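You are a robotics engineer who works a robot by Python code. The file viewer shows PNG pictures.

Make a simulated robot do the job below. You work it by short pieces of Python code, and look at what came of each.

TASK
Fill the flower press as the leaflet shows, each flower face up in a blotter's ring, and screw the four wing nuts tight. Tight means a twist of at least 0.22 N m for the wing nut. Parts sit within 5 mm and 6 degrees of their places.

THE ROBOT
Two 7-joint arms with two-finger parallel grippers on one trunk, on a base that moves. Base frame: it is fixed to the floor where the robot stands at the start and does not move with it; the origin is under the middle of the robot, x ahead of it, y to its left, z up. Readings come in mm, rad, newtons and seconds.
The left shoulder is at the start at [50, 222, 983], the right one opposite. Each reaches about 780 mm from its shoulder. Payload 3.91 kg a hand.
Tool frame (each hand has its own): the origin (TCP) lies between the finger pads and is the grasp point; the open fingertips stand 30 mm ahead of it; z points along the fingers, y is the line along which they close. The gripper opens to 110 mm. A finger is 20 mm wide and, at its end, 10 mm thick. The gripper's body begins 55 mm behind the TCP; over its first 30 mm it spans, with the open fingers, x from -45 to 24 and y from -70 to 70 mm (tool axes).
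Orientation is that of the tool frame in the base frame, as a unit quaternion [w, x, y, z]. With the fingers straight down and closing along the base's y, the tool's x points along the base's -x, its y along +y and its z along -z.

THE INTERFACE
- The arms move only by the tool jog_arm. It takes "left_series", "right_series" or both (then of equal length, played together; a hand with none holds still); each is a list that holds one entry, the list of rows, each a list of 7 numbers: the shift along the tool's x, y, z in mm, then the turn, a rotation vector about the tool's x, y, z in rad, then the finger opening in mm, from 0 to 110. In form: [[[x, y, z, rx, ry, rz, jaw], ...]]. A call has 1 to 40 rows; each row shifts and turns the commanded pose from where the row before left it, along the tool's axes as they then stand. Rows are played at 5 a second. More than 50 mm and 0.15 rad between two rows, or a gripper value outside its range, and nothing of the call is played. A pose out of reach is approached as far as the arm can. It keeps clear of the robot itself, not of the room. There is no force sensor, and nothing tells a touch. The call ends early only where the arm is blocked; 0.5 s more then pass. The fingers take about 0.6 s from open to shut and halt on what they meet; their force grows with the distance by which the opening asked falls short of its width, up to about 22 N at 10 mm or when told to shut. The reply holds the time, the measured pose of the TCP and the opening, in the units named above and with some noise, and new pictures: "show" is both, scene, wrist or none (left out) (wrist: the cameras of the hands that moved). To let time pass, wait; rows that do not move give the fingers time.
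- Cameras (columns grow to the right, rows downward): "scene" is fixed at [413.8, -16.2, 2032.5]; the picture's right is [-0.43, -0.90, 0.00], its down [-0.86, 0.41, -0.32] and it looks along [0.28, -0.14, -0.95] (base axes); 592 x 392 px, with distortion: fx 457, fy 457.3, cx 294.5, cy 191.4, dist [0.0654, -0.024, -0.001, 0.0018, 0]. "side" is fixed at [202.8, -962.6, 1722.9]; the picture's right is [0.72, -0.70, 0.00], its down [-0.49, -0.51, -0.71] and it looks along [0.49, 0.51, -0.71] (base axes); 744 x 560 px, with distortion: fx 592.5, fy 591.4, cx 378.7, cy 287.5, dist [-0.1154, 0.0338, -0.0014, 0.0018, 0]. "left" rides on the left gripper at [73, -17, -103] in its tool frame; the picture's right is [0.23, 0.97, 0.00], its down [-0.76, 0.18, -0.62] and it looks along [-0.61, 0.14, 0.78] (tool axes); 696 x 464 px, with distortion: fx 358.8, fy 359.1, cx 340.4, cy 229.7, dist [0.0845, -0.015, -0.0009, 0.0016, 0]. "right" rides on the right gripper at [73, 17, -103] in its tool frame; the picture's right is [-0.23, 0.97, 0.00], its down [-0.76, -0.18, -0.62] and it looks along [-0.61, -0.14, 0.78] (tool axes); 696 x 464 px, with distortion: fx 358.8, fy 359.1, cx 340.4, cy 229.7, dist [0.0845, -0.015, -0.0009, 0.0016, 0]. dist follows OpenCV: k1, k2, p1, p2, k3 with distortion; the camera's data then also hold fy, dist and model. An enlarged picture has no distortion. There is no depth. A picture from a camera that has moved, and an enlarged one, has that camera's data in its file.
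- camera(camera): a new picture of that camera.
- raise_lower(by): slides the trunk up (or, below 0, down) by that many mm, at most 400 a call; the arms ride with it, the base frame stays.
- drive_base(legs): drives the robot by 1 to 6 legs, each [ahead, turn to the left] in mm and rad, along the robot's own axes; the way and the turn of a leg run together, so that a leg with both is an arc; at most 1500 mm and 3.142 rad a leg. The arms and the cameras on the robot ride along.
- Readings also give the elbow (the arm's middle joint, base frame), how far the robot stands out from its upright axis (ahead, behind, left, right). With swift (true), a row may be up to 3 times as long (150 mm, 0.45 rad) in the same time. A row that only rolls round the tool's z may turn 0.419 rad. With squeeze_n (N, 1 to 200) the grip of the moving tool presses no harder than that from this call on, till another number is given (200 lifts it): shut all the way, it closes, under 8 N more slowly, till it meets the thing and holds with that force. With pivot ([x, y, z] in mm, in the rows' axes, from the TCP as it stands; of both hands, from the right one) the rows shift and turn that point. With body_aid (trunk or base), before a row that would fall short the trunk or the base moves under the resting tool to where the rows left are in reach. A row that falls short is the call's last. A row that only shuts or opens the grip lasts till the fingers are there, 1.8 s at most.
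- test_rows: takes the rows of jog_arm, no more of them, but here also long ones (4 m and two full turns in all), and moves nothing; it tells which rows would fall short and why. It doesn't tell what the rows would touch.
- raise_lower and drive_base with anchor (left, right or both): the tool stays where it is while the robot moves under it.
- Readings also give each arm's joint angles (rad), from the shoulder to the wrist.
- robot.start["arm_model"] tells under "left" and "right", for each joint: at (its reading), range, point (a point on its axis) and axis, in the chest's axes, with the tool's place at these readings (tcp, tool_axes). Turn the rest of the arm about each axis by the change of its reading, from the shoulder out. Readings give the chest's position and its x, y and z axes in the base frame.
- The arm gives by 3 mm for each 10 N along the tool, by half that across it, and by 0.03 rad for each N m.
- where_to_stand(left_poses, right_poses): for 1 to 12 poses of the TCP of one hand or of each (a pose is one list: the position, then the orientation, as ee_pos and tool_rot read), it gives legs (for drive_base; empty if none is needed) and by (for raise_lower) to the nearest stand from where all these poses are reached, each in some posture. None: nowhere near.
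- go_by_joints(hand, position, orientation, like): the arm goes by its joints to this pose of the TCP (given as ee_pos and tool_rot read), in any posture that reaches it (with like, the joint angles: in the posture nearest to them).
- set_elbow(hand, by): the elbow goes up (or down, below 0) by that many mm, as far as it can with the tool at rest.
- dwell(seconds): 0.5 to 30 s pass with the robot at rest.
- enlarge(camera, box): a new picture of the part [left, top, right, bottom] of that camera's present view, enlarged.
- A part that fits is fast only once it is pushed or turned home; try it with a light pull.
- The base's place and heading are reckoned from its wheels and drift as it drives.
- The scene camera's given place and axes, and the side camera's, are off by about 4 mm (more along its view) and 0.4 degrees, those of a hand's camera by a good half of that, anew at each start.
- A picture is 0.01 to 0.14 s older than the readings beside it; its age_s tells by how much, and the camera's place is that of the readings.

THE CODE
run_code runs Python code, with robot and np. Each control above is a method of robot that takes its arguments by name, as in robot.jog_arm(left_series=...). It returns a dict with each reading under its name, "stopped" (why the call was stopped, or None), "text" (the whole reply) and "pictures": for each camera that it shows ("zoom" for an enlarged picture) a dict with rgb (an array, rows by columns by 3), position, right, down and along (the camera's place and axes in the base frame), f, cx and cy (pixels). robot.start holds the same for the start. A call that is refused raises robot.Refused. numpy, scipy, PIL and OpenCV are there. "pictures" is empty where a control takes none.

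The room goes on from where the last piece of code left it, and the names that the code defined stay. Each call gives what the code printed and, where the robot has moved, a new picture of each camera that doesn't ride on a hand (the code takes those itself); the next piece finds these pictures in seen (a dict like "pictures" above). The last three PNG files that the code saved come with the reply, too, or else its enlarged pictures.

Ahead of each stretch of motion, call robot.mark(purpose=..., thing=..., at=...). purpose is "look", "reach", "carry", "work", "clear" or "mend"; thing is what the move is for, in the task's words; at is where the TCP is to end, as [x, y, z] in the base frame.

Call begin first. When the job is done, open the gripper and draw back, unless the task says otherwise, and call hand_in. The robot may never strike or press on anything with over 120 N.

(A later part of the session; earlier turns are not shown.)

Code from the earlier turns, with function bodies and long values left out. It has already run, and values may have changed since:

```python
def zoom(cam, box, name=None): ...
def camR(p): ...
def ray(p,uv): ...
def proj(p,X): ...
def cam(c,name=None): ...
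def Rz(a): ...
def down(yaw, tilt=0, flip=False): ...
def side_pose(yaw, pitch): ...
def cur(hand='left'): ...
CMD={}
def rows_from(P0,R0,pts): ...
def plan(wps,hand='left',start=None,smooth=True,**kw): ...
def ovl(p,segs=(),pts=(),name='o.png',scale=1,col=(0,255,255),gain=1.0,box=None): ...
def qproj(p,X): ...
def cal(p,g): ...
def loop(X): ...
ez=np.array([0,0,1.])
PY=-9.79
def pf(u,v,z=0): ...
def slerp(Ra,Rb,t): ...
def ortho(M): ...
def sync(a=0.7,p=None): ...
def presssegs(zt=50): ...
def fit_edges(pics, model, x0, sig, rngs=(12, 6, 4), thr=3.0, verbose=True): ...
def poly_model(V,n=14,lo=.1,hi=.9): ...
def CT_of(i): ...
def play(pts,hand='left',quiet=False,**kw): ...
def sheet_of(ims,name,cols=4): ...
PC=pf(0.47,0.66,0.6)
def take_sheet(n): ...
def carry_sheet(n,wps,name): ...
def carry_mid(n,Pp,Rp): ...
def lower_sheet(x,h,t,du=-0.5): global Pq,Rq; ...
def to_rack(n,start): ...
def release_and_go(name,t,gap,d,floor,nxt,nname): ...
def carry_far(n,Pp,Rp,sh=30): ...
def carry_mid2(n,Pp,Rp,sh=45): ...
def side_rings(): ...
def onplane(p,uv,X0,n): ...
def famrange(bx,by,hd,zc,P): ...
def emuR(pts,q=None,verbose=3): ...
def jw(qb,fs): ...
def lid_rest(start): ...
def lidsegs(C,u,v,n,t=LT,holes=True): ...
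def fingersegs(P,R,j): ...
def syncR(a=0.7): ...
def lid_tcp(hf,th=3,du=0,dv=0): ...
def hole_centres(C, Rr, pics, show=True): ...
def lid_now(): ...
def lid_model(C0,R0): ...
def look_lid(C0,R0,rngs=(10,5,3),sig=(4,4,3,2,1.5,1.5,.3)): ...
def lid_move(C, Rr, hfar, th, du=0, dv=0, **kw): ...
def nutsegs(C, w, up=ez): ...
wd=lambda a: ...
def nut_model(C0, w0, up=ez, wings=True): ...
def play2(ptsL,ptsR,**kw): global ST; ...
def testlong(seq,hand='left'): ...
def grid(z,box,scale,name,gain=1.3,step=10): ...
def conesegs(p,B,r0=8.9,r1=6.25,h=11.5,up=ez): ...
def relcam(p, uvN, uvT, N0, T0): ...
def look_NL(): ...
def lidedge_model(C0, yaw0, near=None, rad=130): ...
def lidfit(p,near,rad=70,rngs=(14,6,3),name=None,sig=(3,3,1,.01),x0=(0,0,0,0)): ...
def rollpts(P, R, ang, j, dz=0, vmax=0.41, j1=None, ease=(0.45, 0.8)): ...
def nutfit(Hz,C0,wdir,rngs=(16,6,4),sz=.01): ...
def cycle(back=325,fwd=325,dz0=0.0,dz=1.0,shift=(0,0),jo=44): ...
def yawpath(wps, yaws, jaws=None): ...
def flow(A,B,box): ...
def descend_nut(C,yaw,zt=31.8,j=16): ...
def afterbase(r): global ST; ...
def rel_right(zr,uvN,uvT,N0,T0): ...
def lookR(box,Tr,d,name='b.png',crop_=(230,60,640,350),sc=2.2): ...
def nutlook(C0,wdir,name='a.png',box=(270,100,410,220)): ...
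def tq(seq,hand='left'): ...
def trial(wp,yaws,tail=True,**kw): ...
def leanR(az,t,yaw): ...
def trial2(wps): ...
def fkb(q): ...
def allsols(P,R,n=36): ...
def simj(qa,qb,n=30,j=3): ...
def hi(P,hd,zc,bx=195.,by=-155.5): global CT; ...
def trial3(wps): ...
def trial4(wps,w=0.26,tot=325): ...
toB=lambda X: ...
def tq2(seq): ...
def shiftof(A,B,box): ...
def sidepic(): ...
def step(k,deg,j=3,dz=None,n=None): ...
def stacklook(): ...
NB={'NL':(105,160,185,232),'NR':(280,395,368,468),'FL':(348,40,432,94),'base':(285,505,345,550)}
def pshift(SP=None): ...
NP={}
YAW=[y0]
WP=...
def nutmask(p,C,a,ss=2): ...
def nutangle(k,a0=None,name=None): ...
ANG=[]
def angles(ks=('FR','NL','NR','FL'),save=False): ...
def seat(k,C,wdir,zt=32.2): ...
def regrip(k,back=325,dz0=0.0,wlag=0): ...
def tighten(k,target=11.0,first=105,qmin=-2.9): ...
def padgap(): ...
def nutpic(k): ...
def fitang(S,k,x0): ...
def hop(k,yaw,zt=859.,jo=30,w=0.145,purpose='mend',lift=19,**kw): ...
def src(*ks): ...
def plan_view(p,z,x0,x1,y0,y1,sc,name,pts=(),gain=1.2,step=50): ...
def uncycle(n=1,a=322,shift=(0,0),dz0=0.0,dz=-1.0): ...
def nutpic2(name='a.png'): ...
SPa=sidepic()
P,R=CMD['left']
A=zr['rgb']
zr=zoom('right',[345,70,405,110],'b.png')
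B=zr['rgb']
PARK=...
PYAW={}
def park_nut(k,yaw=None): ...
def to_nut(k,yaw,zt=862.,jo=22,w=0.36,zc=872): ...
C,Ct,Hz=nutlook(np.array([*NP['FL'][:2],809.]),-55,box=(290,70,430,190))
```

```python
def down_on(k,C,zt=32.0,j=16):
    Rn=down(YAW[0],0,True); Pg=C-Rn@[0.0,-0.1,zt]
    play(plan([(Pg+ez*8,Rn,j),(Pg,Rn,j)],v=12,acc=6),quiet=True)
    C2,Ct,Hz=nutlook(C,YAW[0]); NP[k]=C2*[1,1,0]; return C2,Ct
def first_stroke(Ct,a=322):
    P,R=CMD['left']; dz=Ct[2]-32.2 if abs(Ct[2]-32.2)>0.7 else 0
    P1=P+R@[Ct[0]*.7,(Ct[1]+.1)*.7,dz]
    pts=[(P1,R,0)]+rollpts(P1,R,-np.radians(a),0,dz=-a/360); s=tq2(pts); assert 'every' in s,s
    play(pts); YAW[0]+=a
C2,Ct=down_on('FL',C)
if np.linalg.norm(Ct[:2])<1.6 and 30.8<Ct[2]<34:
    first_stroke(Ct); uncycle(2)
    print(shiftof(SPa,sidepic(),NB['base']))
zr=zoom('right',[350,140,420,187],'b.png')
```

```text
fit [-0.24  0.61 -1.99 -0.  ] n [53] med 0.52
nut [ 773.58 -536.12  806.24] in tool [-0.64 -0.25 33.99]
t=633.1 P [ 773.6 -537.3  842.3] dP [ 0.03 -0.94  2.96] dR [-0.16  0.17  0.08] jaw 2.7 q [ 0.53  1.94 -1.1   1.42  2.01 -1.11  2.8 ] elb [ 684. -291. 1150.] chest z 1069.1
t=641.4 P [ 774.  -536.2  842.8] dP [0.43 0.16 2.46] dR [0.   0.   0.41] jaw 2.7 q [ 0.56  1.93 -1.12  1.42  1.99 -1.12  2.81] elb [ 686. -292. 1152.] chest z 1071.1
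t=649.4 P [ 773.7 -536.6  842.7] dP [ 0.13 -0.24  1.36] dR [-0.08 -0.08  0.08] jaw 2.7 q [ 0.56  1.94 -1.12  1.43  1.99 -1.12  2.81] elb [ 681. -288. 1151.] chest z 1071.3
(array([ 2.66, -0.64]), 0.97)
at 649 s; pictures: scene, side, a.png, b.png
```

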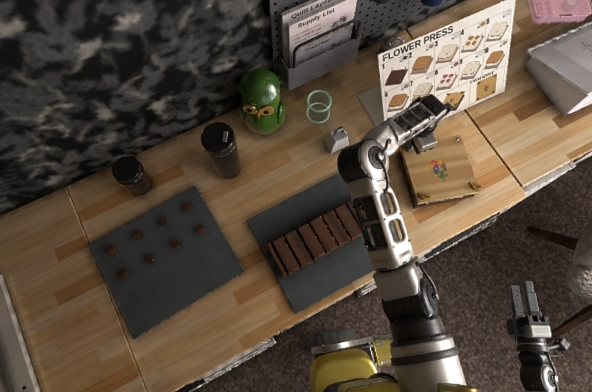

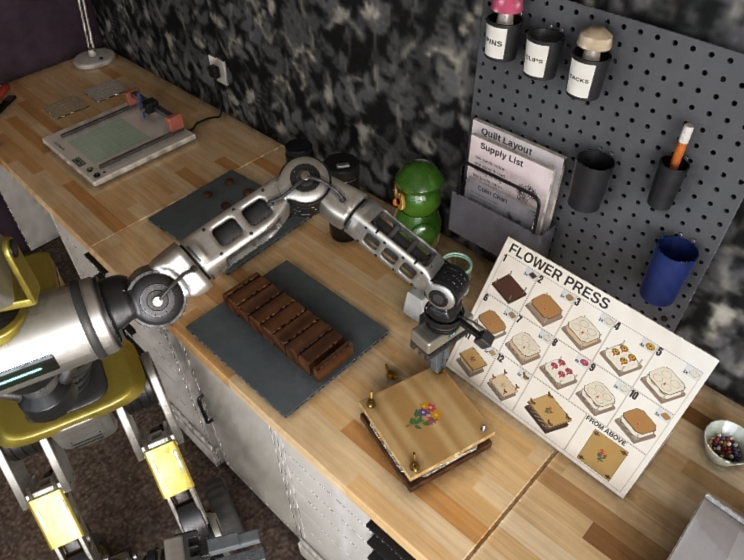

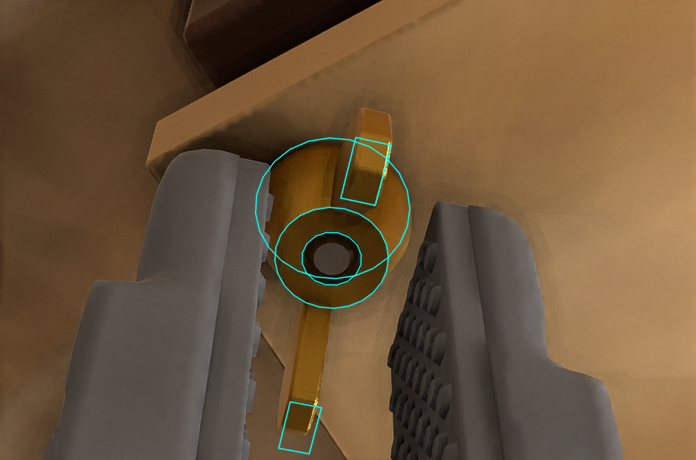

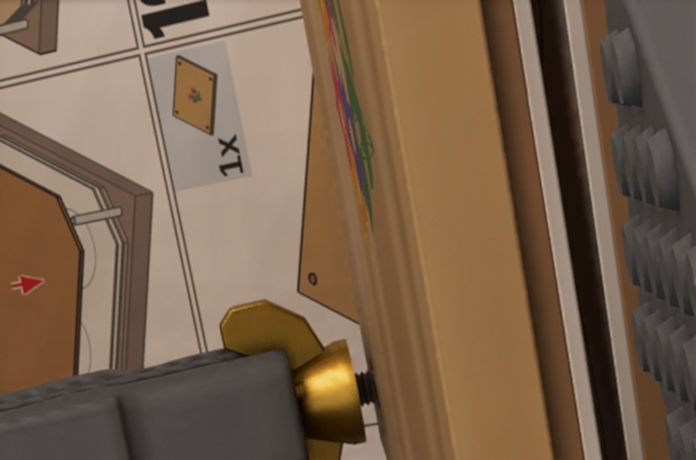

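```python
def light_pull(box,refs):
    A=zoom('right',box)['rgb']; S1_=sidepic(); P,R=CMD['left']
    r=play([(P+ez*1.5,R,0),(P+ez*3,R,0)])
    B=zoom('right',box,'b.png')['rgb']
    for nm,bx in refs: print(nm,shiftof(A,B,bx))
    print('side',shiftof(S1_,sidepic(),NB['base']))
uncycle(1,dz0=-0.4)
light_pull([350,140,420,187],(('lid',(305,20,400,220)),('leaflet',(150,40,260,190)),('wing',(215,295,300,370))))
```

```text
t=657.4 P [ 773.4 -536.4  845.2] dP [-0.17 -0.04  2.46] dR [-0.07  0.25  0.08] jaw 2.7 q [ 0.58  1.93 -1.13  1.42  1.99 -1.14  2.81] elb [ 684. -285. 1150.] chest z 1069.8
t=658.1 P [ 774.3 -536.7  847.1] dP [ 0.73 -0.34  1.36] dR [-0.07  0.25  0.08] jaw 2.7 q [ 0.58  1.94 -1.12  1.43  1.99 -1.14  2.81] elb [ 686. -287. 1152.] chest z 1069.8
lid (array([-0.33,  1.8 ]), 0.98)
leaflet (array([-0.25,  0.74]), 0.99)
wing (array([-14.49,   5.67]), 0.99)
side (array([0.02, 0.02]), 1.0)
at 658 s; pictures: scene, side, b.png
```

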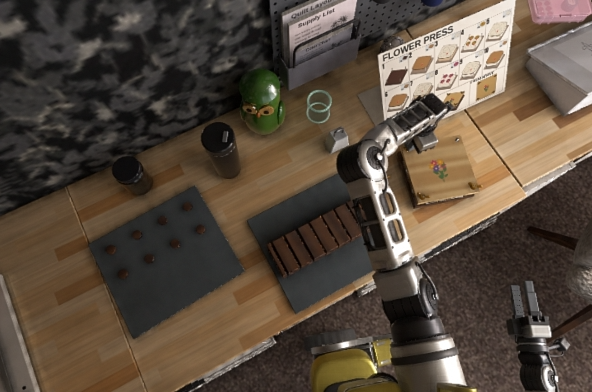

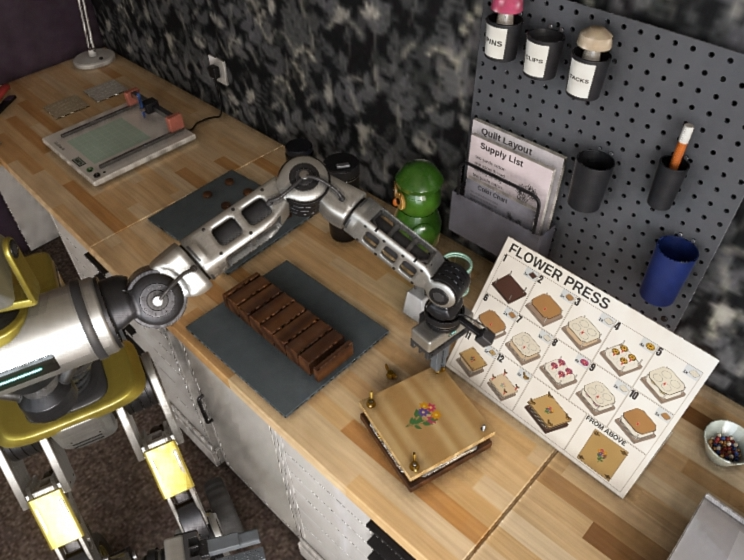

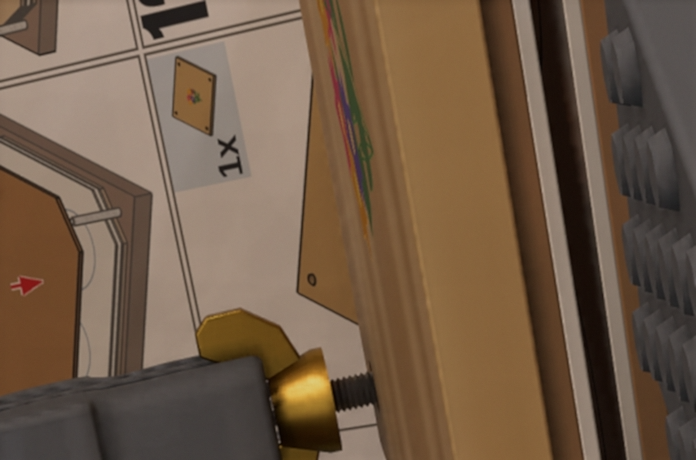

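```python
for k in PARK: PARK[k][2]=782.5
park_nut('FL',262)
to_nut('NL',44)
C,Ct,Hz=nutlook(np.array([*NP['NL'][:2],807.5]),44,box=(290,70,430,190))
```

```text
8 every row is in reach
t=660.3 P [ 783.2 -456.8  787.2] dP [ 1.2 -1.8  4.7] dR [-0.08  0.09  0.13] jaw 2.7 q [ 0.7   2.03 -1.52  1.57  2.04 -0.86  2.62] elb [ 681. -255. 1160.] chest z 1069.8
15 every row is in reach
t=664.0 P [ 630.2 -505.8  864.9] dP [ 1.42 -2.62  2.9 ] dR [ 0.19 -0.17  0.16] jaw 21.6 q [ 0.96  2.04 -1.24  2.05  1.7  -1.26 -0.52] elb [ 688. -237. 1142.] chest z 1069.3
sync [ 1.07 -1.7   2.26] [ 0.12 -0.18  0.12]
fit [ 1.33  1.02  1.05 -0.  ] n [54] med 0.47
nut [ 630.11 -502.15  808.55] in tool [ 1.81 -1.21 55.03]
at 664 s; pictures: scene, side, a.png
```

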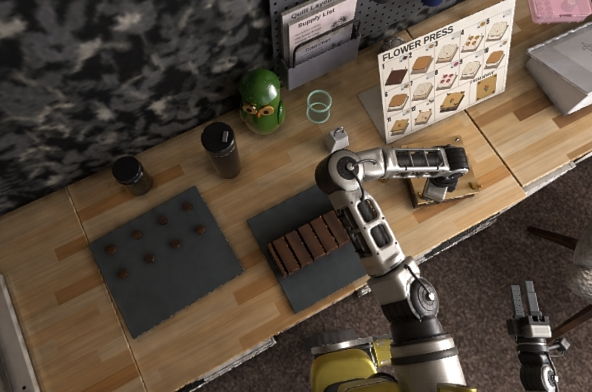

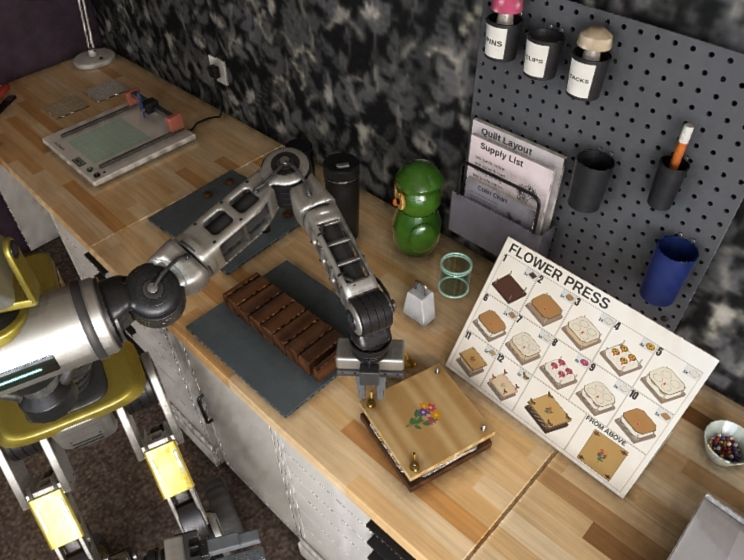

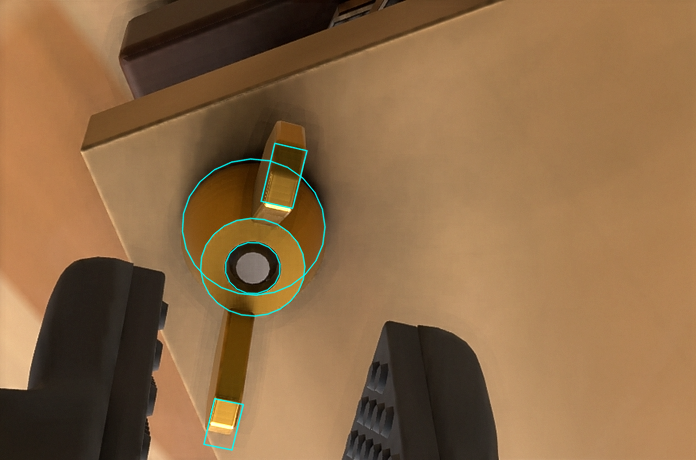

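```python
C2,Ct=down_on('NL',C,zt=31.3)
if np.linalg.norm(Ct[:2])<1.6 and 30.8<Ct[2]<34:
    first_stroke(Ct,a=188); uncycle(3)
    print(shiftof(SPa,sidepic(),NB['base']))
zr=zoom('right',[360,180,430,227],'b.png')
```

```text
fit [ 0.35 -0.86 -0.37 -0.  ] n [54] med 0.51
nut [ 630.46 -503.01  808.19] in tool [-0.34  0.76 31.67]
t=668.0 P [ 629.8 -502.5  842.8] dP [-0.62  0.33  2.42] dR [-0.36 -0.05  0.21] jaw 2.8 q [ 0.83  2.04 -1.24  2.05  1.7  -1.12  2.77] elb [ 683. -248. 1155.] chest z 1070.8
t=676.1 P [ 629.9 -502.6  843.5] dP [-0.52  0.23  2.12] dR [0.1  0.05 0.46] jaw 2.8 q [ 0.84  2.04 -1.24  2.05  1.7  -1.13  2.77] elb [ 684. -245. 1152.] chest z 1068.8
t=684.1 P [ 630.5 -502.1  844. ] dP [0.08 0.73 1.62] dR [-0.31  0.11  0.05] jaw 2.8 q [ 0.87  2.03 -1.26  2.05  1.69 -1.14  2.76] elb [ 686. -245. 1149.] chest z 1069.8
t=692.1 P [ 630.7 -502.5  844.7] dP [0.28 0.33 1.32] dR [ 0.26  0.25 -0.05] jaw 2.8 q [ 0.85  2.04 -1.24  2.04  1.71 -1.15  2.75] elb [ 685. -245. 1149.] chest z 1068.5
(array([-1.19, -3.51]), 0.96)
at 692 s; pictures: scene, side, a.png, b.png
```

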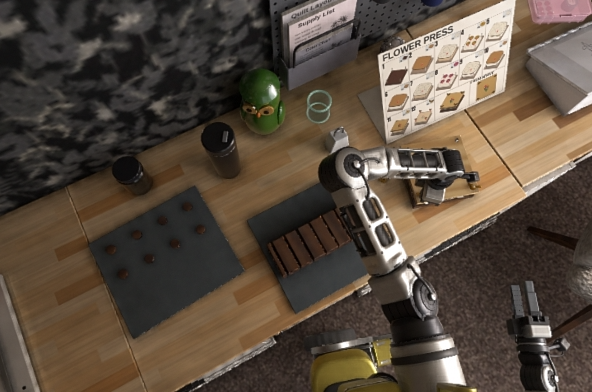

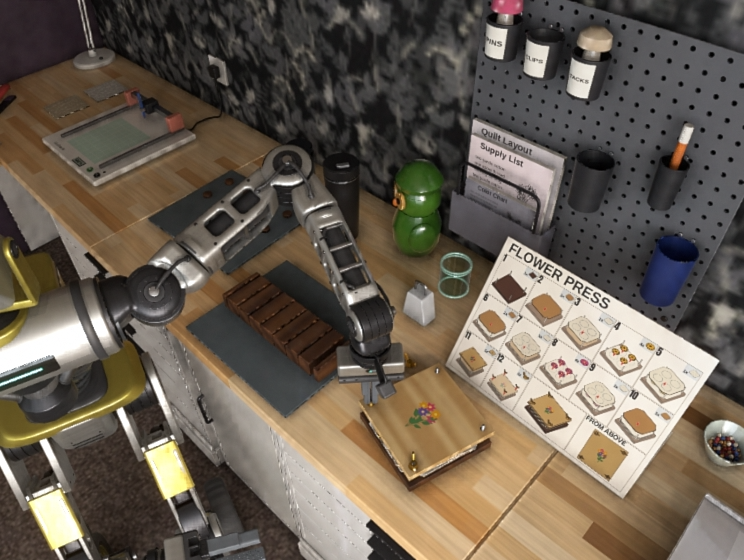

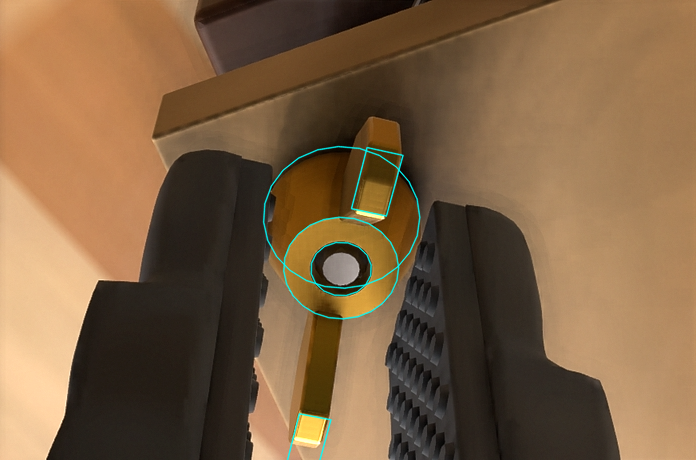

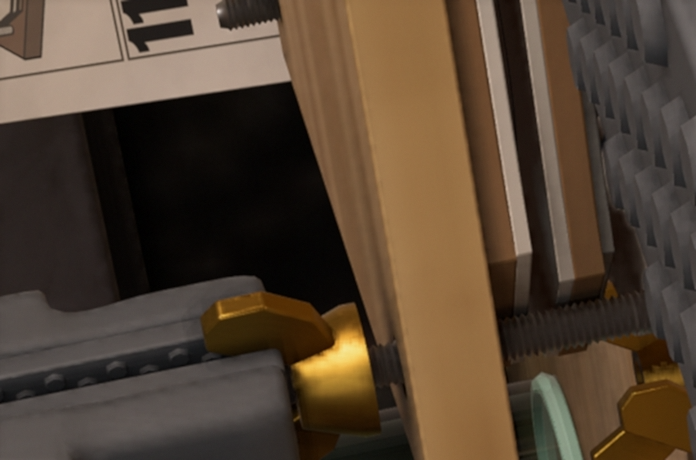

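```python
uncycle(1)
light_pull([360,180,430,227],(('lid',(440,150,620,330)),('leaflet',(20,0,200,130)),('wing',(190,280,340,360))))
```

```text
t=700.4 P [ 629.9 -502.2  846.9] dP [-0.52  0.63  2.52] dR [-0.05  0.36  0.1 ] jaw 2.8 q [ 0.83  2.04 -1.23  2.05  1.72 -1.14  2.75] elb [ 685. -248. 1154.] chest z 1070.3
t=701.1 P [ 630.5 -502.4  847.7] dP [0.08 0.43 0.32] dR [ 0.    0.26 -0.05] jaw 2.8 q [ 0.84  2.04 -1.22  2.05  1.72 -1.15  2.75] elb [ 682. -241. 1154.] chest z 1070.3
lid (array([-0.92, -0.64]), 1.0)
leaflet (array([-0.92,  0.  ]), 0.99)
wing (array([-16.87,   2.84]), 0.99)
side (array([-0.21, -0.07]), 0.99)
at 701 s; pictures: scene, side, b.png
```

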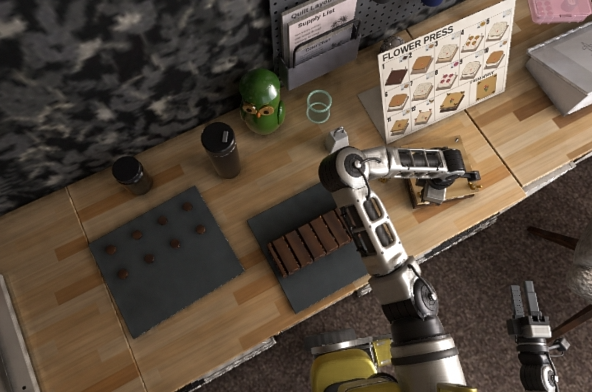

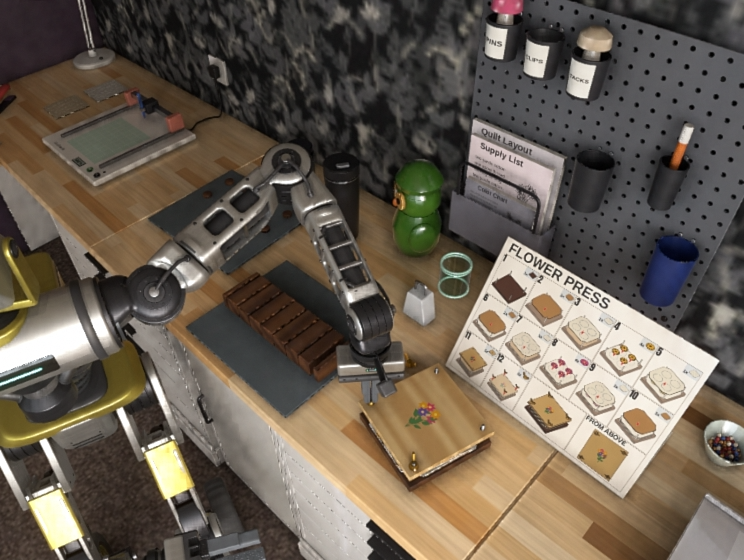

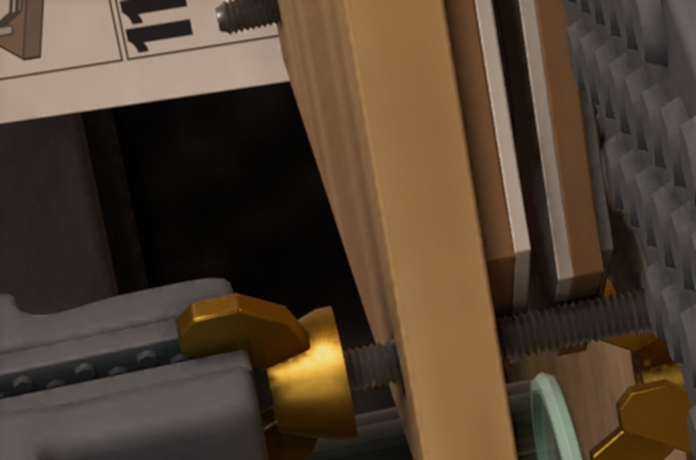

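```python
for k in PARK: PARK[k][2]=783.3
park_nut('NL',242)
okk=to_nut('NR',47,zc=875)
if okk: C,Ct,Hz=nutlook(np.array([*NP['NR'][:2],807.5]),47,box=(290,70,430,190))
```

```text
8 every row is in reach
t=703.2 P [ 688.4 -443.3  784.9] dP [ 0.4 -0.3  1.6] dR [-0.22  0.14  0.26] jaw 2.8 q [ 0.9   2.12 -1.59  1.97  1.68 -0.89  2.71] elb [ 680. -215. 1155.] chest z 1068.6
14 every row is in reach
t=706.7 P [ 597.9 -646.3  864.3] dP [0.46 0.61 2.3 ] dR [-0.21 -0.09  0.03] jaw 21.6 q [ 0.98  1.49 -0.99  1.6   1.52 -1.57 -0.41] elb [ 676. -371. 1056.] chest z 1070.4
sync [ 0.59 -0.17  2.67] [-0.18 -0.05 -0.01]
fit [-0.48  0.83 -1.07 -0.  ] n [54] med 0.47
nut [ 596.97 -646.07  806.43] in tool [ 0.16 -1.41 57.43]
at 707 s; pictures: scene, side, a.png
```

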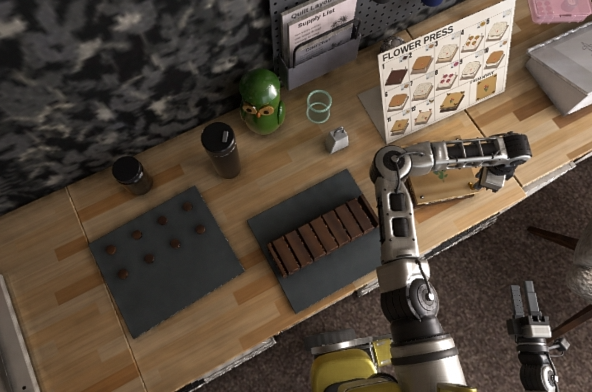

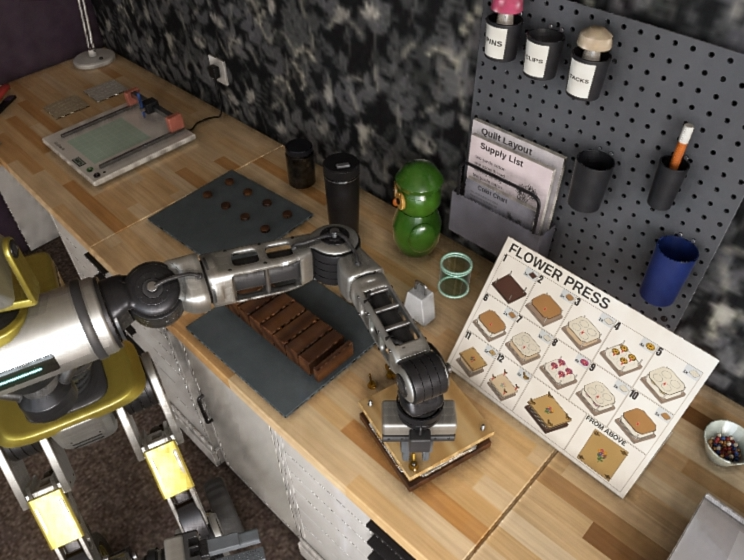

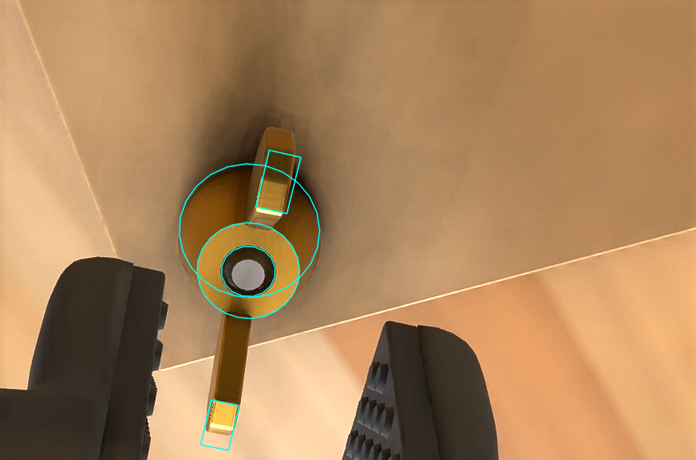

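```python
o_,v_=ray(Hz,qproj(Hz,C)[0]); C=o_+v_*(807.3-o_[2])/v_[2]
C2,Ct=down_on('NR',C,zt=32)
if np.linalg.norm(Ct[:2])<1.6 and 30.8<Ct[2]<34:
    first_stroke(Ct,a=182); uncycle(4)
    print(shiftof(SPa,sidepic(),NB['base']))
    light_pull([345,70,405,110],(('lid',(262,10,380,100)),('stack',(470,0,680,200)),('leaflet',(100,0,200,80))))
```

```text
fit [-0.29 -0.44  0.19  0.  ] n [54] med 0.49
nut [ 596.89 -646.17  807.49] in tool [-0.52 -0.01 31.81]
t=710.9 P [ 595.8 -645.8  840.1] dP [-1.25  0.31  0.29] dR [0.01 0.26 0.44] jaw 2.7 q [ 0.85  1.48 -0.92  1.59  1.51 -1.5   2.77] elb [ 675. -368. 1053.] chest z 1070.4
t=718.9 P [ 598.3 -643.9  842.3] dP [1.25 2.21 1.49] dR [ 0.27  0.25 -0.07] jaw 2.7 q [ 0.7   1.47 -0.76  1.59  1.5  -1.53  2.76] elb [ 674. -370. 1049.] chest z 1071.1
t=727.0 P [ 596.8 -646.   842.5] dP [-0.25  0.11  0.69] dR [0.21 0.1  0.29] jaw 2.7 q [ 0.62  1.46 -0.66  1.59  1.48 -1.54  2.77] elb [ 674. -366. 1042.] chest z 1071.9
t=735.0 P [ 596.3 -645.1  844.5] dP [-0.75  1.01  1.69] dR [0.27 0.25 0.39] jaw 2.7 q [ 0.62  1.46 -0.66  1.6   1.48 -1.54  2.77] elb [ 674. -368. 1048.] chest z 1072.7
t=743.2 P [ 595.5 -645.7  845.3] dP [-1.55  0.41  1.49] dR [ 0.1   0.05 -0.07] jaw 2.7 q [ 0.67  1.46 -0.7   1.6   1.49 -1.54  2.77] elb [ 676. -368. 1050.] chest z 1071.9
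(array([-1.44, -1.91]), 0.97)
t=743.9 P [ 597.2 -645.1  849. ] dP [0.15 1.01 2.19] dR [0.21 0.09 0.13] jaw 2.7 q [ 0.67  1.47 -0.7   1.6   1.49 -1.55  2.77] elb [ 673. -366. 1046.] chest z 1071.9
lid (array([ 0.34, -0.38]), 0.99)
stack (array([0.41, 0.  ]), 0.99)
leaflet (array([0.25, 0.  ]), 0.99)
side (array([0.01, 0.11]), 1.0)
at 744 s; pictures: scene, side, a.png, b.png
```

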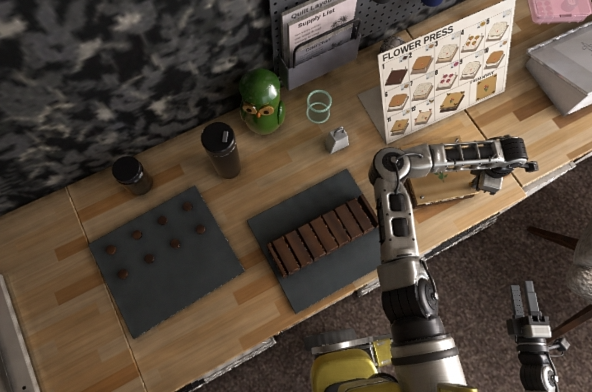

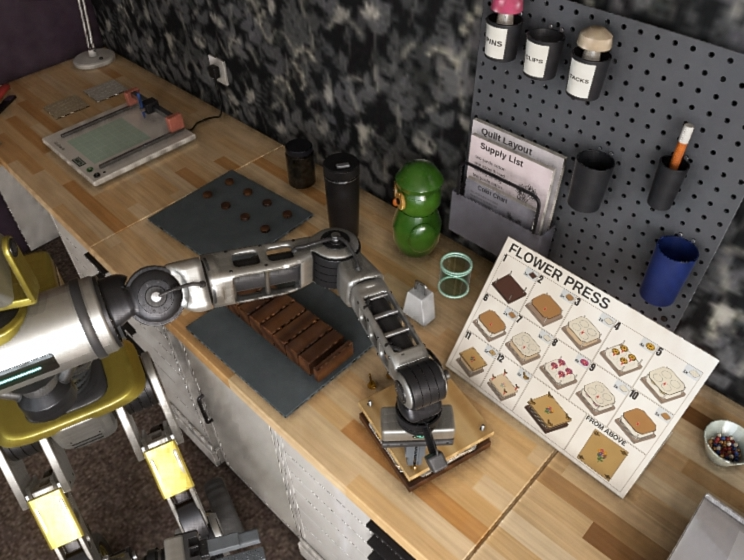

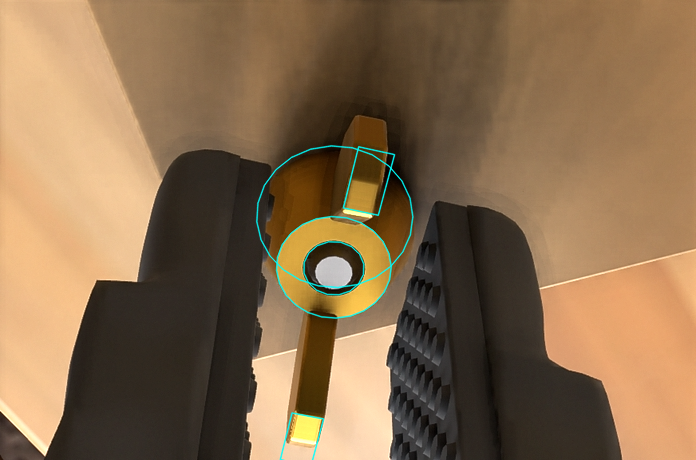

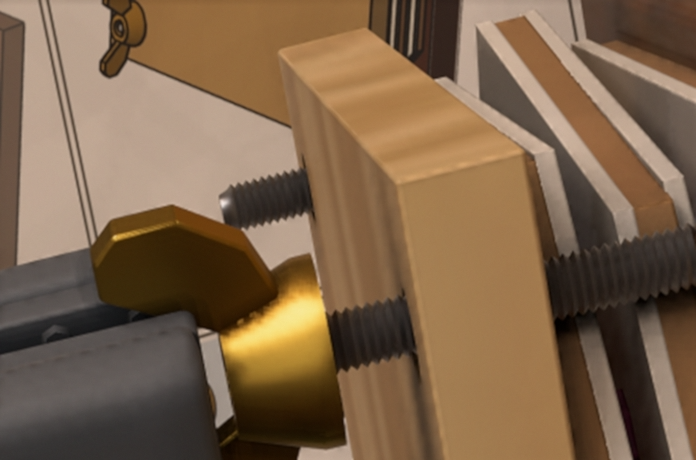

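```python
park_nut('NR',238)
zoom('side',[330,330,450,420],'b.png')
zoom('right',[330,60,470,250],'a.png')
```

```text
11 every row is in reach
t=746.6 P [ 639.  -434.3  786.7] dP [-2.   0.7  3.4] dR [-0.01  0.26 -0.  ] jaw 2.7 q [ 0.75  2.13 -1.51  2.15  1.59 -0.8   2.85] elb [ 677. -226. 1178.] chest z 1070.5
at 747 s; pictures: scene, side, b.png, a.png
```

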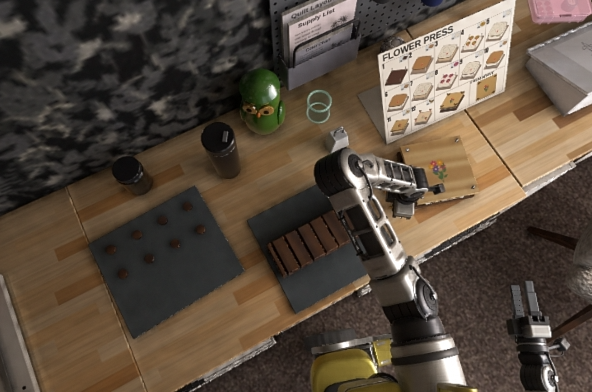

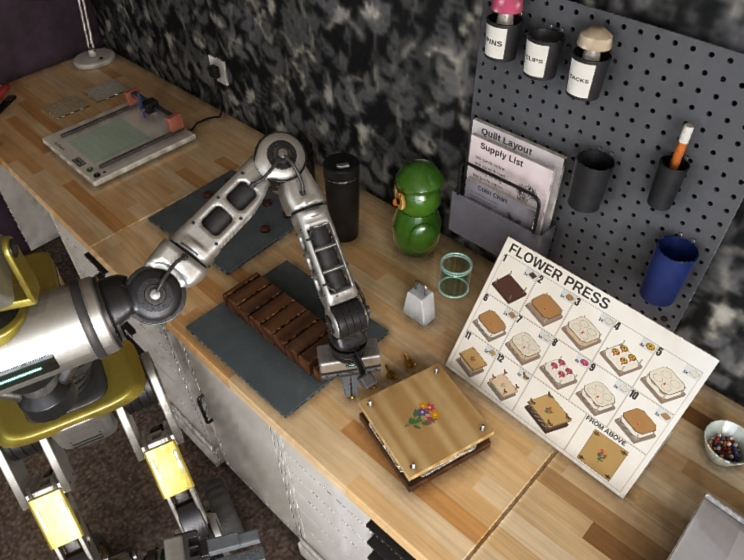

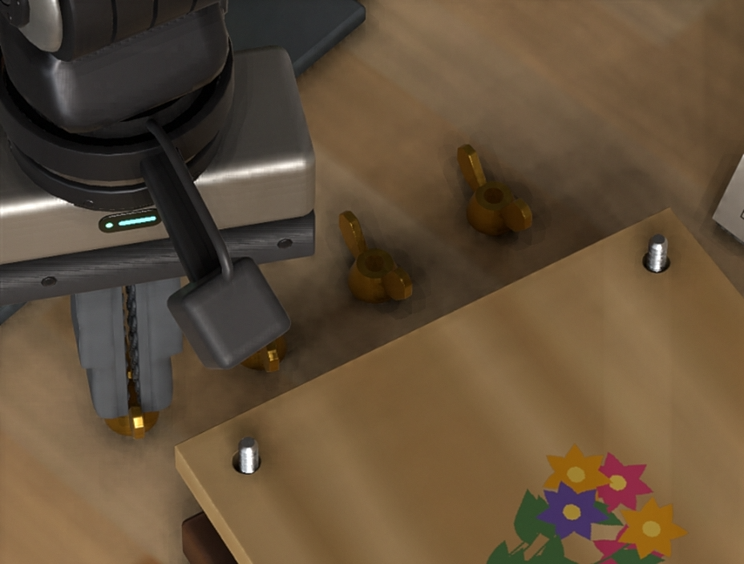

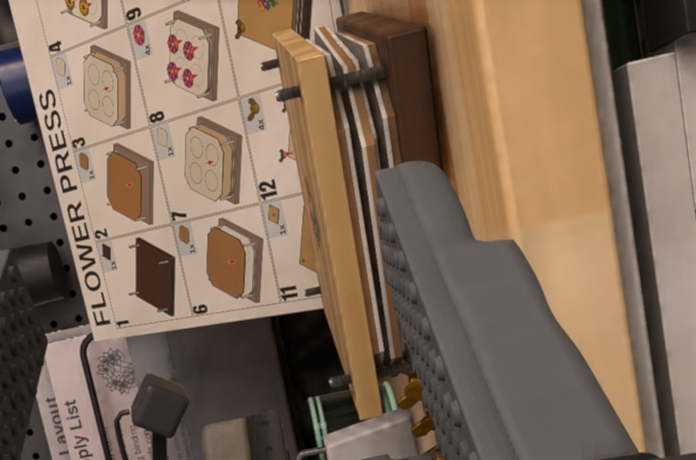

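```python
P,R=CMD['left']; robot.mark(purpose='clear',thing='wing nut',at=[float(P[0]),float(P[1]),925.0])
pts=[(P,R,18)]+plan(yawpath([P+ez*25,P+ez*142],[YAW[0],YAW[0]-30],[20,40]),start=(P,R,18),v=40,acc=14); s=tq2(pts); print(s); assert 'every' in s
play(pts); YAW[0]-=30
robot.mark(purpose='mend',thing='lid',at=[561.0,-395.0,840.0])
r=robot.drive_base(legs=[[0,float(np.radians(44.2))]]); afterbase(r); YAW[0]+=44.2
print(r['right_joint angles'],r['right_elbow'])
```

```text
every row is in reach
t=749.0 P [ 640.7 -434.8  928.2] dP [-0.3  0.2  2.9] dR [0.08 0.14 0.13] jaw 42.4 q [ 0.89  2.4  -1.16  2.19  1.94 -1.23  2.14] elb [ 643. -159. 1208.] chest z 1070.0
None 751.5 [193.8, -156.8, -1.057] [194.4, -156.0, 1070.0] [708.9, -48.5, 928.0] [561.8, -398.0, 839.7] [0.887, 2.4, -1.155, 2.19, 1.937, -1.232, 2.138] 39.7
[0.853, 0.204, -1.47, 1.559, -0.059, 0.042, -0.642] [101.6, -525.0, 879.7]
at 751 s; pictures: scene, side
```

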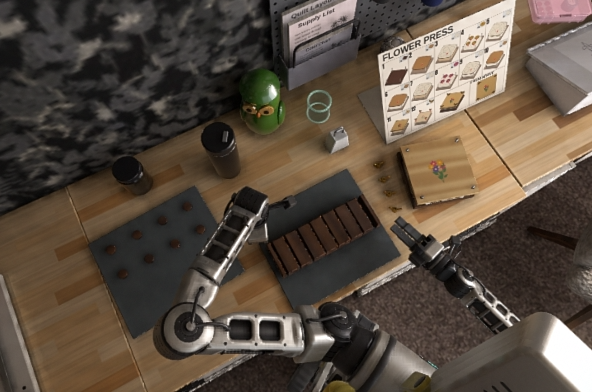

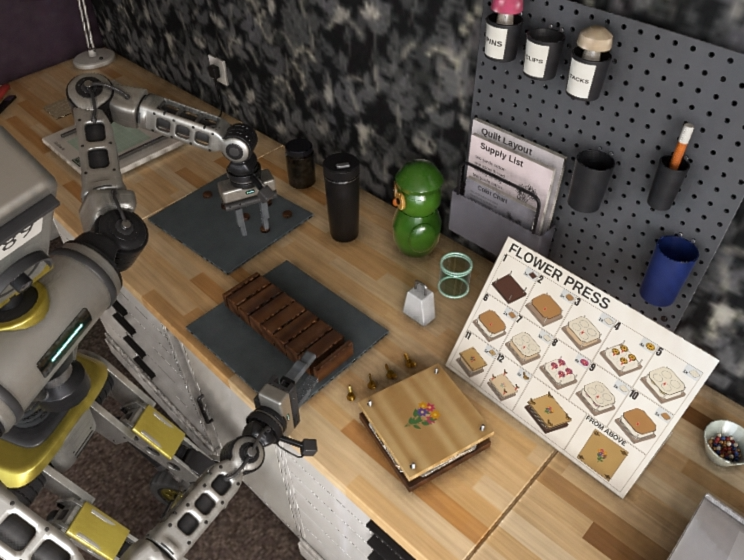

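```python
PC0,PY0=PC.copy(),PY
S=cal(zoom('side',[350,355,505,495]),'side'); Cs_=cal(zoom('scene',[385,128,490,218]),'scene')
def lidtop_model(C0,y0):
    def m(x,p):
        C=C0+x[:3]; Q=Rz(y0+x[3]); X,T=poly_model(np.array([C+Q@[a*90,b*90,0] for a,b in((1,1),(-1,1),(-1,-1),(1,-1))]),30,.04,.96); return X,T
    return m
x=fit_edges([S,Cs_],lidtop_model(np.array([684.,-596,797]),-14),[0,0,0,0],(5,5,1.5,3),rngs=(14,6,3)); LC=np.array([684.,-596,797])+x[:3]; LY=-14+x[3]; print(LC,LY)
for p_ in (S,Cs_):
    xx=fit_edges([p_],lidtop_model(LC,LY),[0,0,0,0],(5,5,.01,3),rngs=(6,3))
PC=np.array([LC[0],LC[1],758.2]); PY=LY; pu=wd(PY); pv=wd(PY+90)
ovl(S,presssegs()+lidsegs(LC-ez*6,pu,pv,ez,12),name='a.png',scale=1.4)
pr=cam('right'); uv=proj(pr,[pf(a,b,c) for a in(-90,90) for b in(-90,90) for c in(0,50)]); print(uv.min(0),uv.max(0))
ovl(pr,presssegs(),name='b.png')
zoom('side',[355,405,425,480],'c.png')
```

```text
fit [-3.29  1.6  -0.46  0.06] n [118, 93] med 0.51
[ 680.71 -594.4   796.54] -13.937744756503001
fit [-0.11  0.08 -0.   -0.04] n [118] med 0.25
fit [ 0.74 -0.41 -0.    0.09] n [105] med 0.38
[ -249702.84 -1522371.87] [631.1 955.5]
at 751 s; pictures: a.png, b.png, c.png
```

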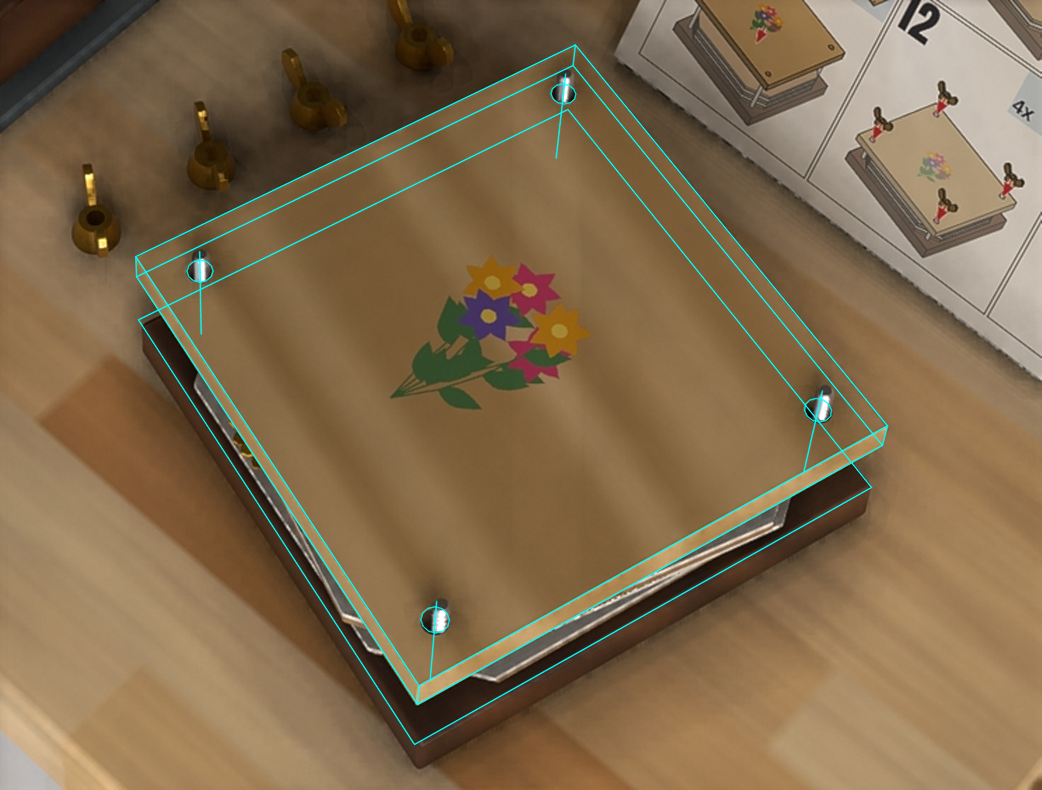

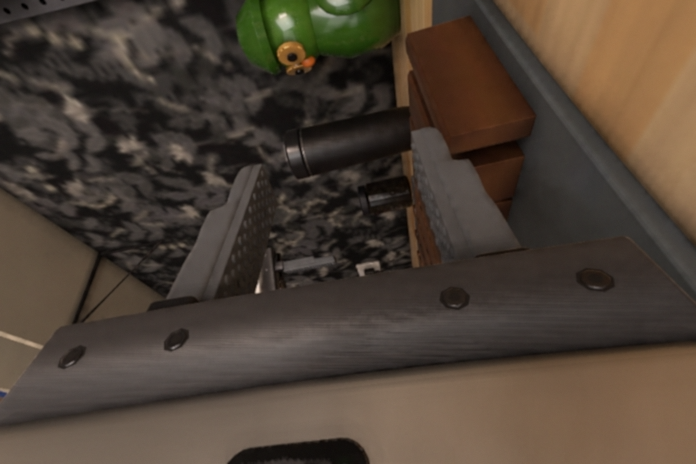

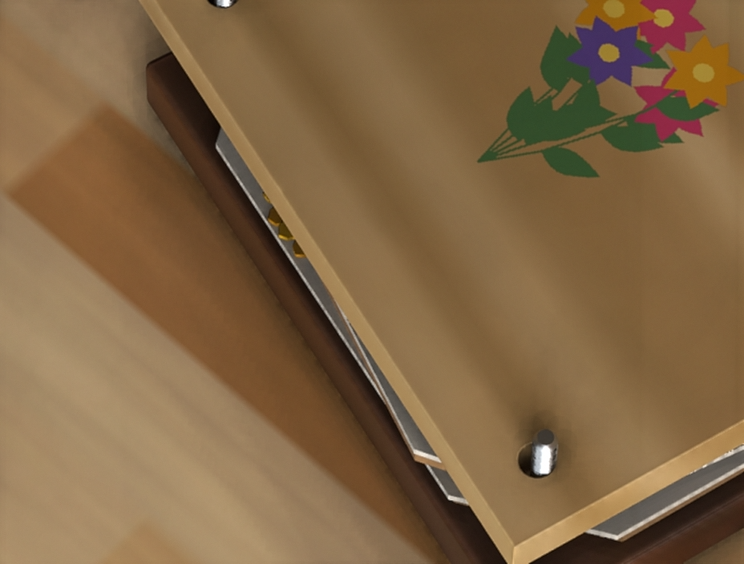

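```python
def hookpose(u,v,h,th,j,yaw=None):
    # lower pad's tip edge at press coords (u,v,h)
    R=side_pose(PY if yaw is None else yaw,th); T=pf(u,v,h); return T-R@[0,j/2,30],R,j
def testR(pts):
    return robot.test_rows(right_series=[rows_from(*CMD['right'],pts)])['text'][:200]
HU=LC[2]-12-PC[2]; print(HU)
P,R=CMD['right']; Pa,Ra,_=hookpose(-112,0,HU-2,7,46)
pts=plan([((P+Pa)/2-pu*18+ez*8,slerp(R,Ra,.55),52),(Pa,Ra,46)],hand='right',v=40,acc=12)
print(len(pts),testR(pts)); o=emuR(pts,verbose=3)
for seq in ([hookpose(-87,0,HU-2,7,46),hookpose(-86,0,HU+16,7,46),hookpose(-50,0,HU+12,7,46)],):
    print(testR(pts+plan(seq,hand='right',start=pts[-1])))
robot.mark(purpose='mend',thing='lid',at=[float(v) for v in hookpose(-50,0,HU+12,7,12)[0]])
r=play(pts,'right'); syncR(0.6)
pr=cam('right'); ovl(pr,presssegs()+lidsegs(LC-ez*6,pu,pv,ez,12),name='a.png',gain=1.2)
```

```text
26.336088876128088
7 every row is in reach
1 [ 556. -407.  840.] [ 0.83  0.23 -1.44  1.59 -0.06  0.   -0.65] E [  94. -524.  874.] W [ 374. -459.  848.] 0.0
4 [ 537. -495.  829.] [ 0.67  0.29 -1.23  1.64 -0.14 -0.22 -0.7 ] E [  60. -505.  847.] W [ 348. -485.  847.] 0.0
7 [ 546. -561.  809.] [ 0.62  0.21 -1.08  1.47 -0.21 -0.25 -0.72] E [  76. -487.  836.] W [ 363. -516.  832.] 0.0
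every row is in reach
t=753.3 P [ 544.9 -559.7  807.4] dP [-0.93  1.22 -1.62] dR [0.21 0.13 0.12] jaw 46.8 q [ 0.63  0.22 -1.1   1.47 -0.23 -0.25 -0.68] elb [  72. -488.  838.] chest z 1070.0
syncR [-0.81  1.41 -2.19] [0.16 0.17 0.18]
at 753 s; pictures: scene, side, a.png
```

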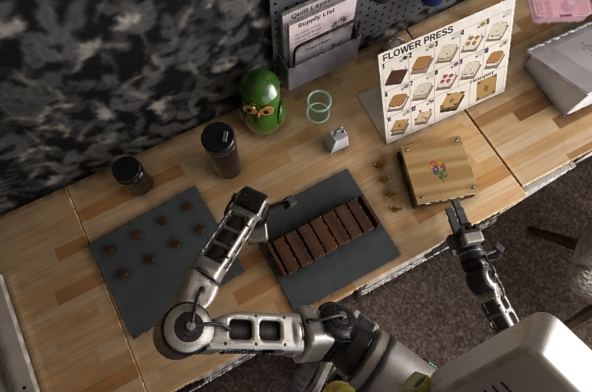

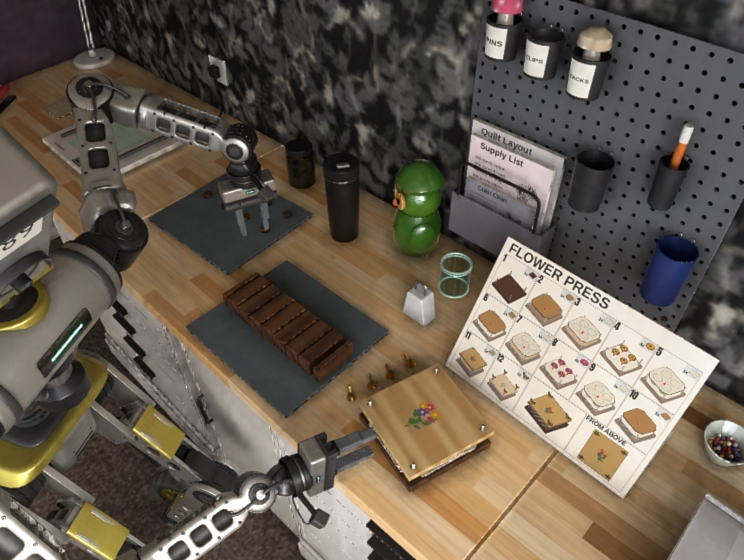

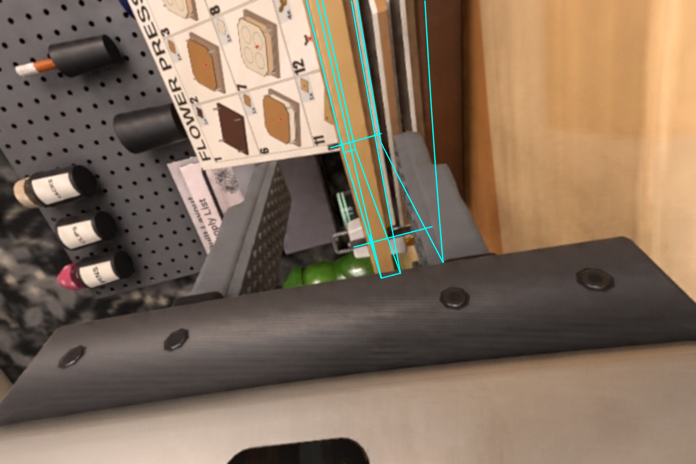

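```python
def fingerbox(P,R,j,sides=(1,-1)):
    s=[]
    for g in sides:
        s+=loop([P+R@[a,g*j/2,b] for a,b in((10,30),(-10,30),(-10,-30),(10,-30))])
        s+=loop([P+R@[a,g*(j/2+t),30] for a,t in((10,0),(-10,0),(-10,10),(10,10))])
    return s
def hpR(p,pose=None):
    P,R=pose if pose else CMD['right']; t,M=MR; q=dict(p); q['position']=P+R@t; q['right'],q['down'],q['along']=M@R.T; return q
MRS=[]
def addR(p):
    P,R=cur('right'); MRS.append((R.T@(np.array(p['position'])-P),camR(p)@R))
for i in range(3): addR(cam('right'))
print(MRS[0],MRS[1])
Mn=np.array([[-0.23,0.97,0.00],[-0.76,-0.18,-0.62],[-0.61,-0.14,0.78]]); MR=(np.array([73.,17,-103]),ortho(np.mean([m[1] for m in MRS],0)))
P,R=CMD['right']; Z=hpR(zoom('right',[330,80,480,180])); ovl(Z,fingerbox(P,R,46.5)+lidsegs(LC-ez*6,pu,pv,ez,12,False),name='a.png',scale=1.4,gain=1.3)
S=cal(zoom('side',[325,400,425,475]),'side'); ovl(S,fingerbox(P,R,46.5)+lidsegs(LC-ez*6,pu,pv,ez,12,False),name='b.png',scale=1.3,gain=1.2)
Cs_=cal(zoom('scene',[425,180,491,224]),'scene'); ovl(Cs_,fingerbox(P,R,46.5)+lidsegs(LC-ez*6,pu,pv,ez,12,False),name='c.png',scale=1.3,gain=1.2)
```

```text
(array([  72.84,   16.89, -103.02]), array([[-0.23,  0.97,  0.  ],
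       [-0.76, -0.18, -0.62],
       [-0.61, -0.14,  0.78]])) (array([  72.84,   16.89, -103.02]), array([[-0.23,  0.97,  0.  ],
       [-0.76, -0.18, -0.62],
       [-0.61, -0.14,  0.78]]))
at 753 s; pictures: a.png, b.png, c.png
```

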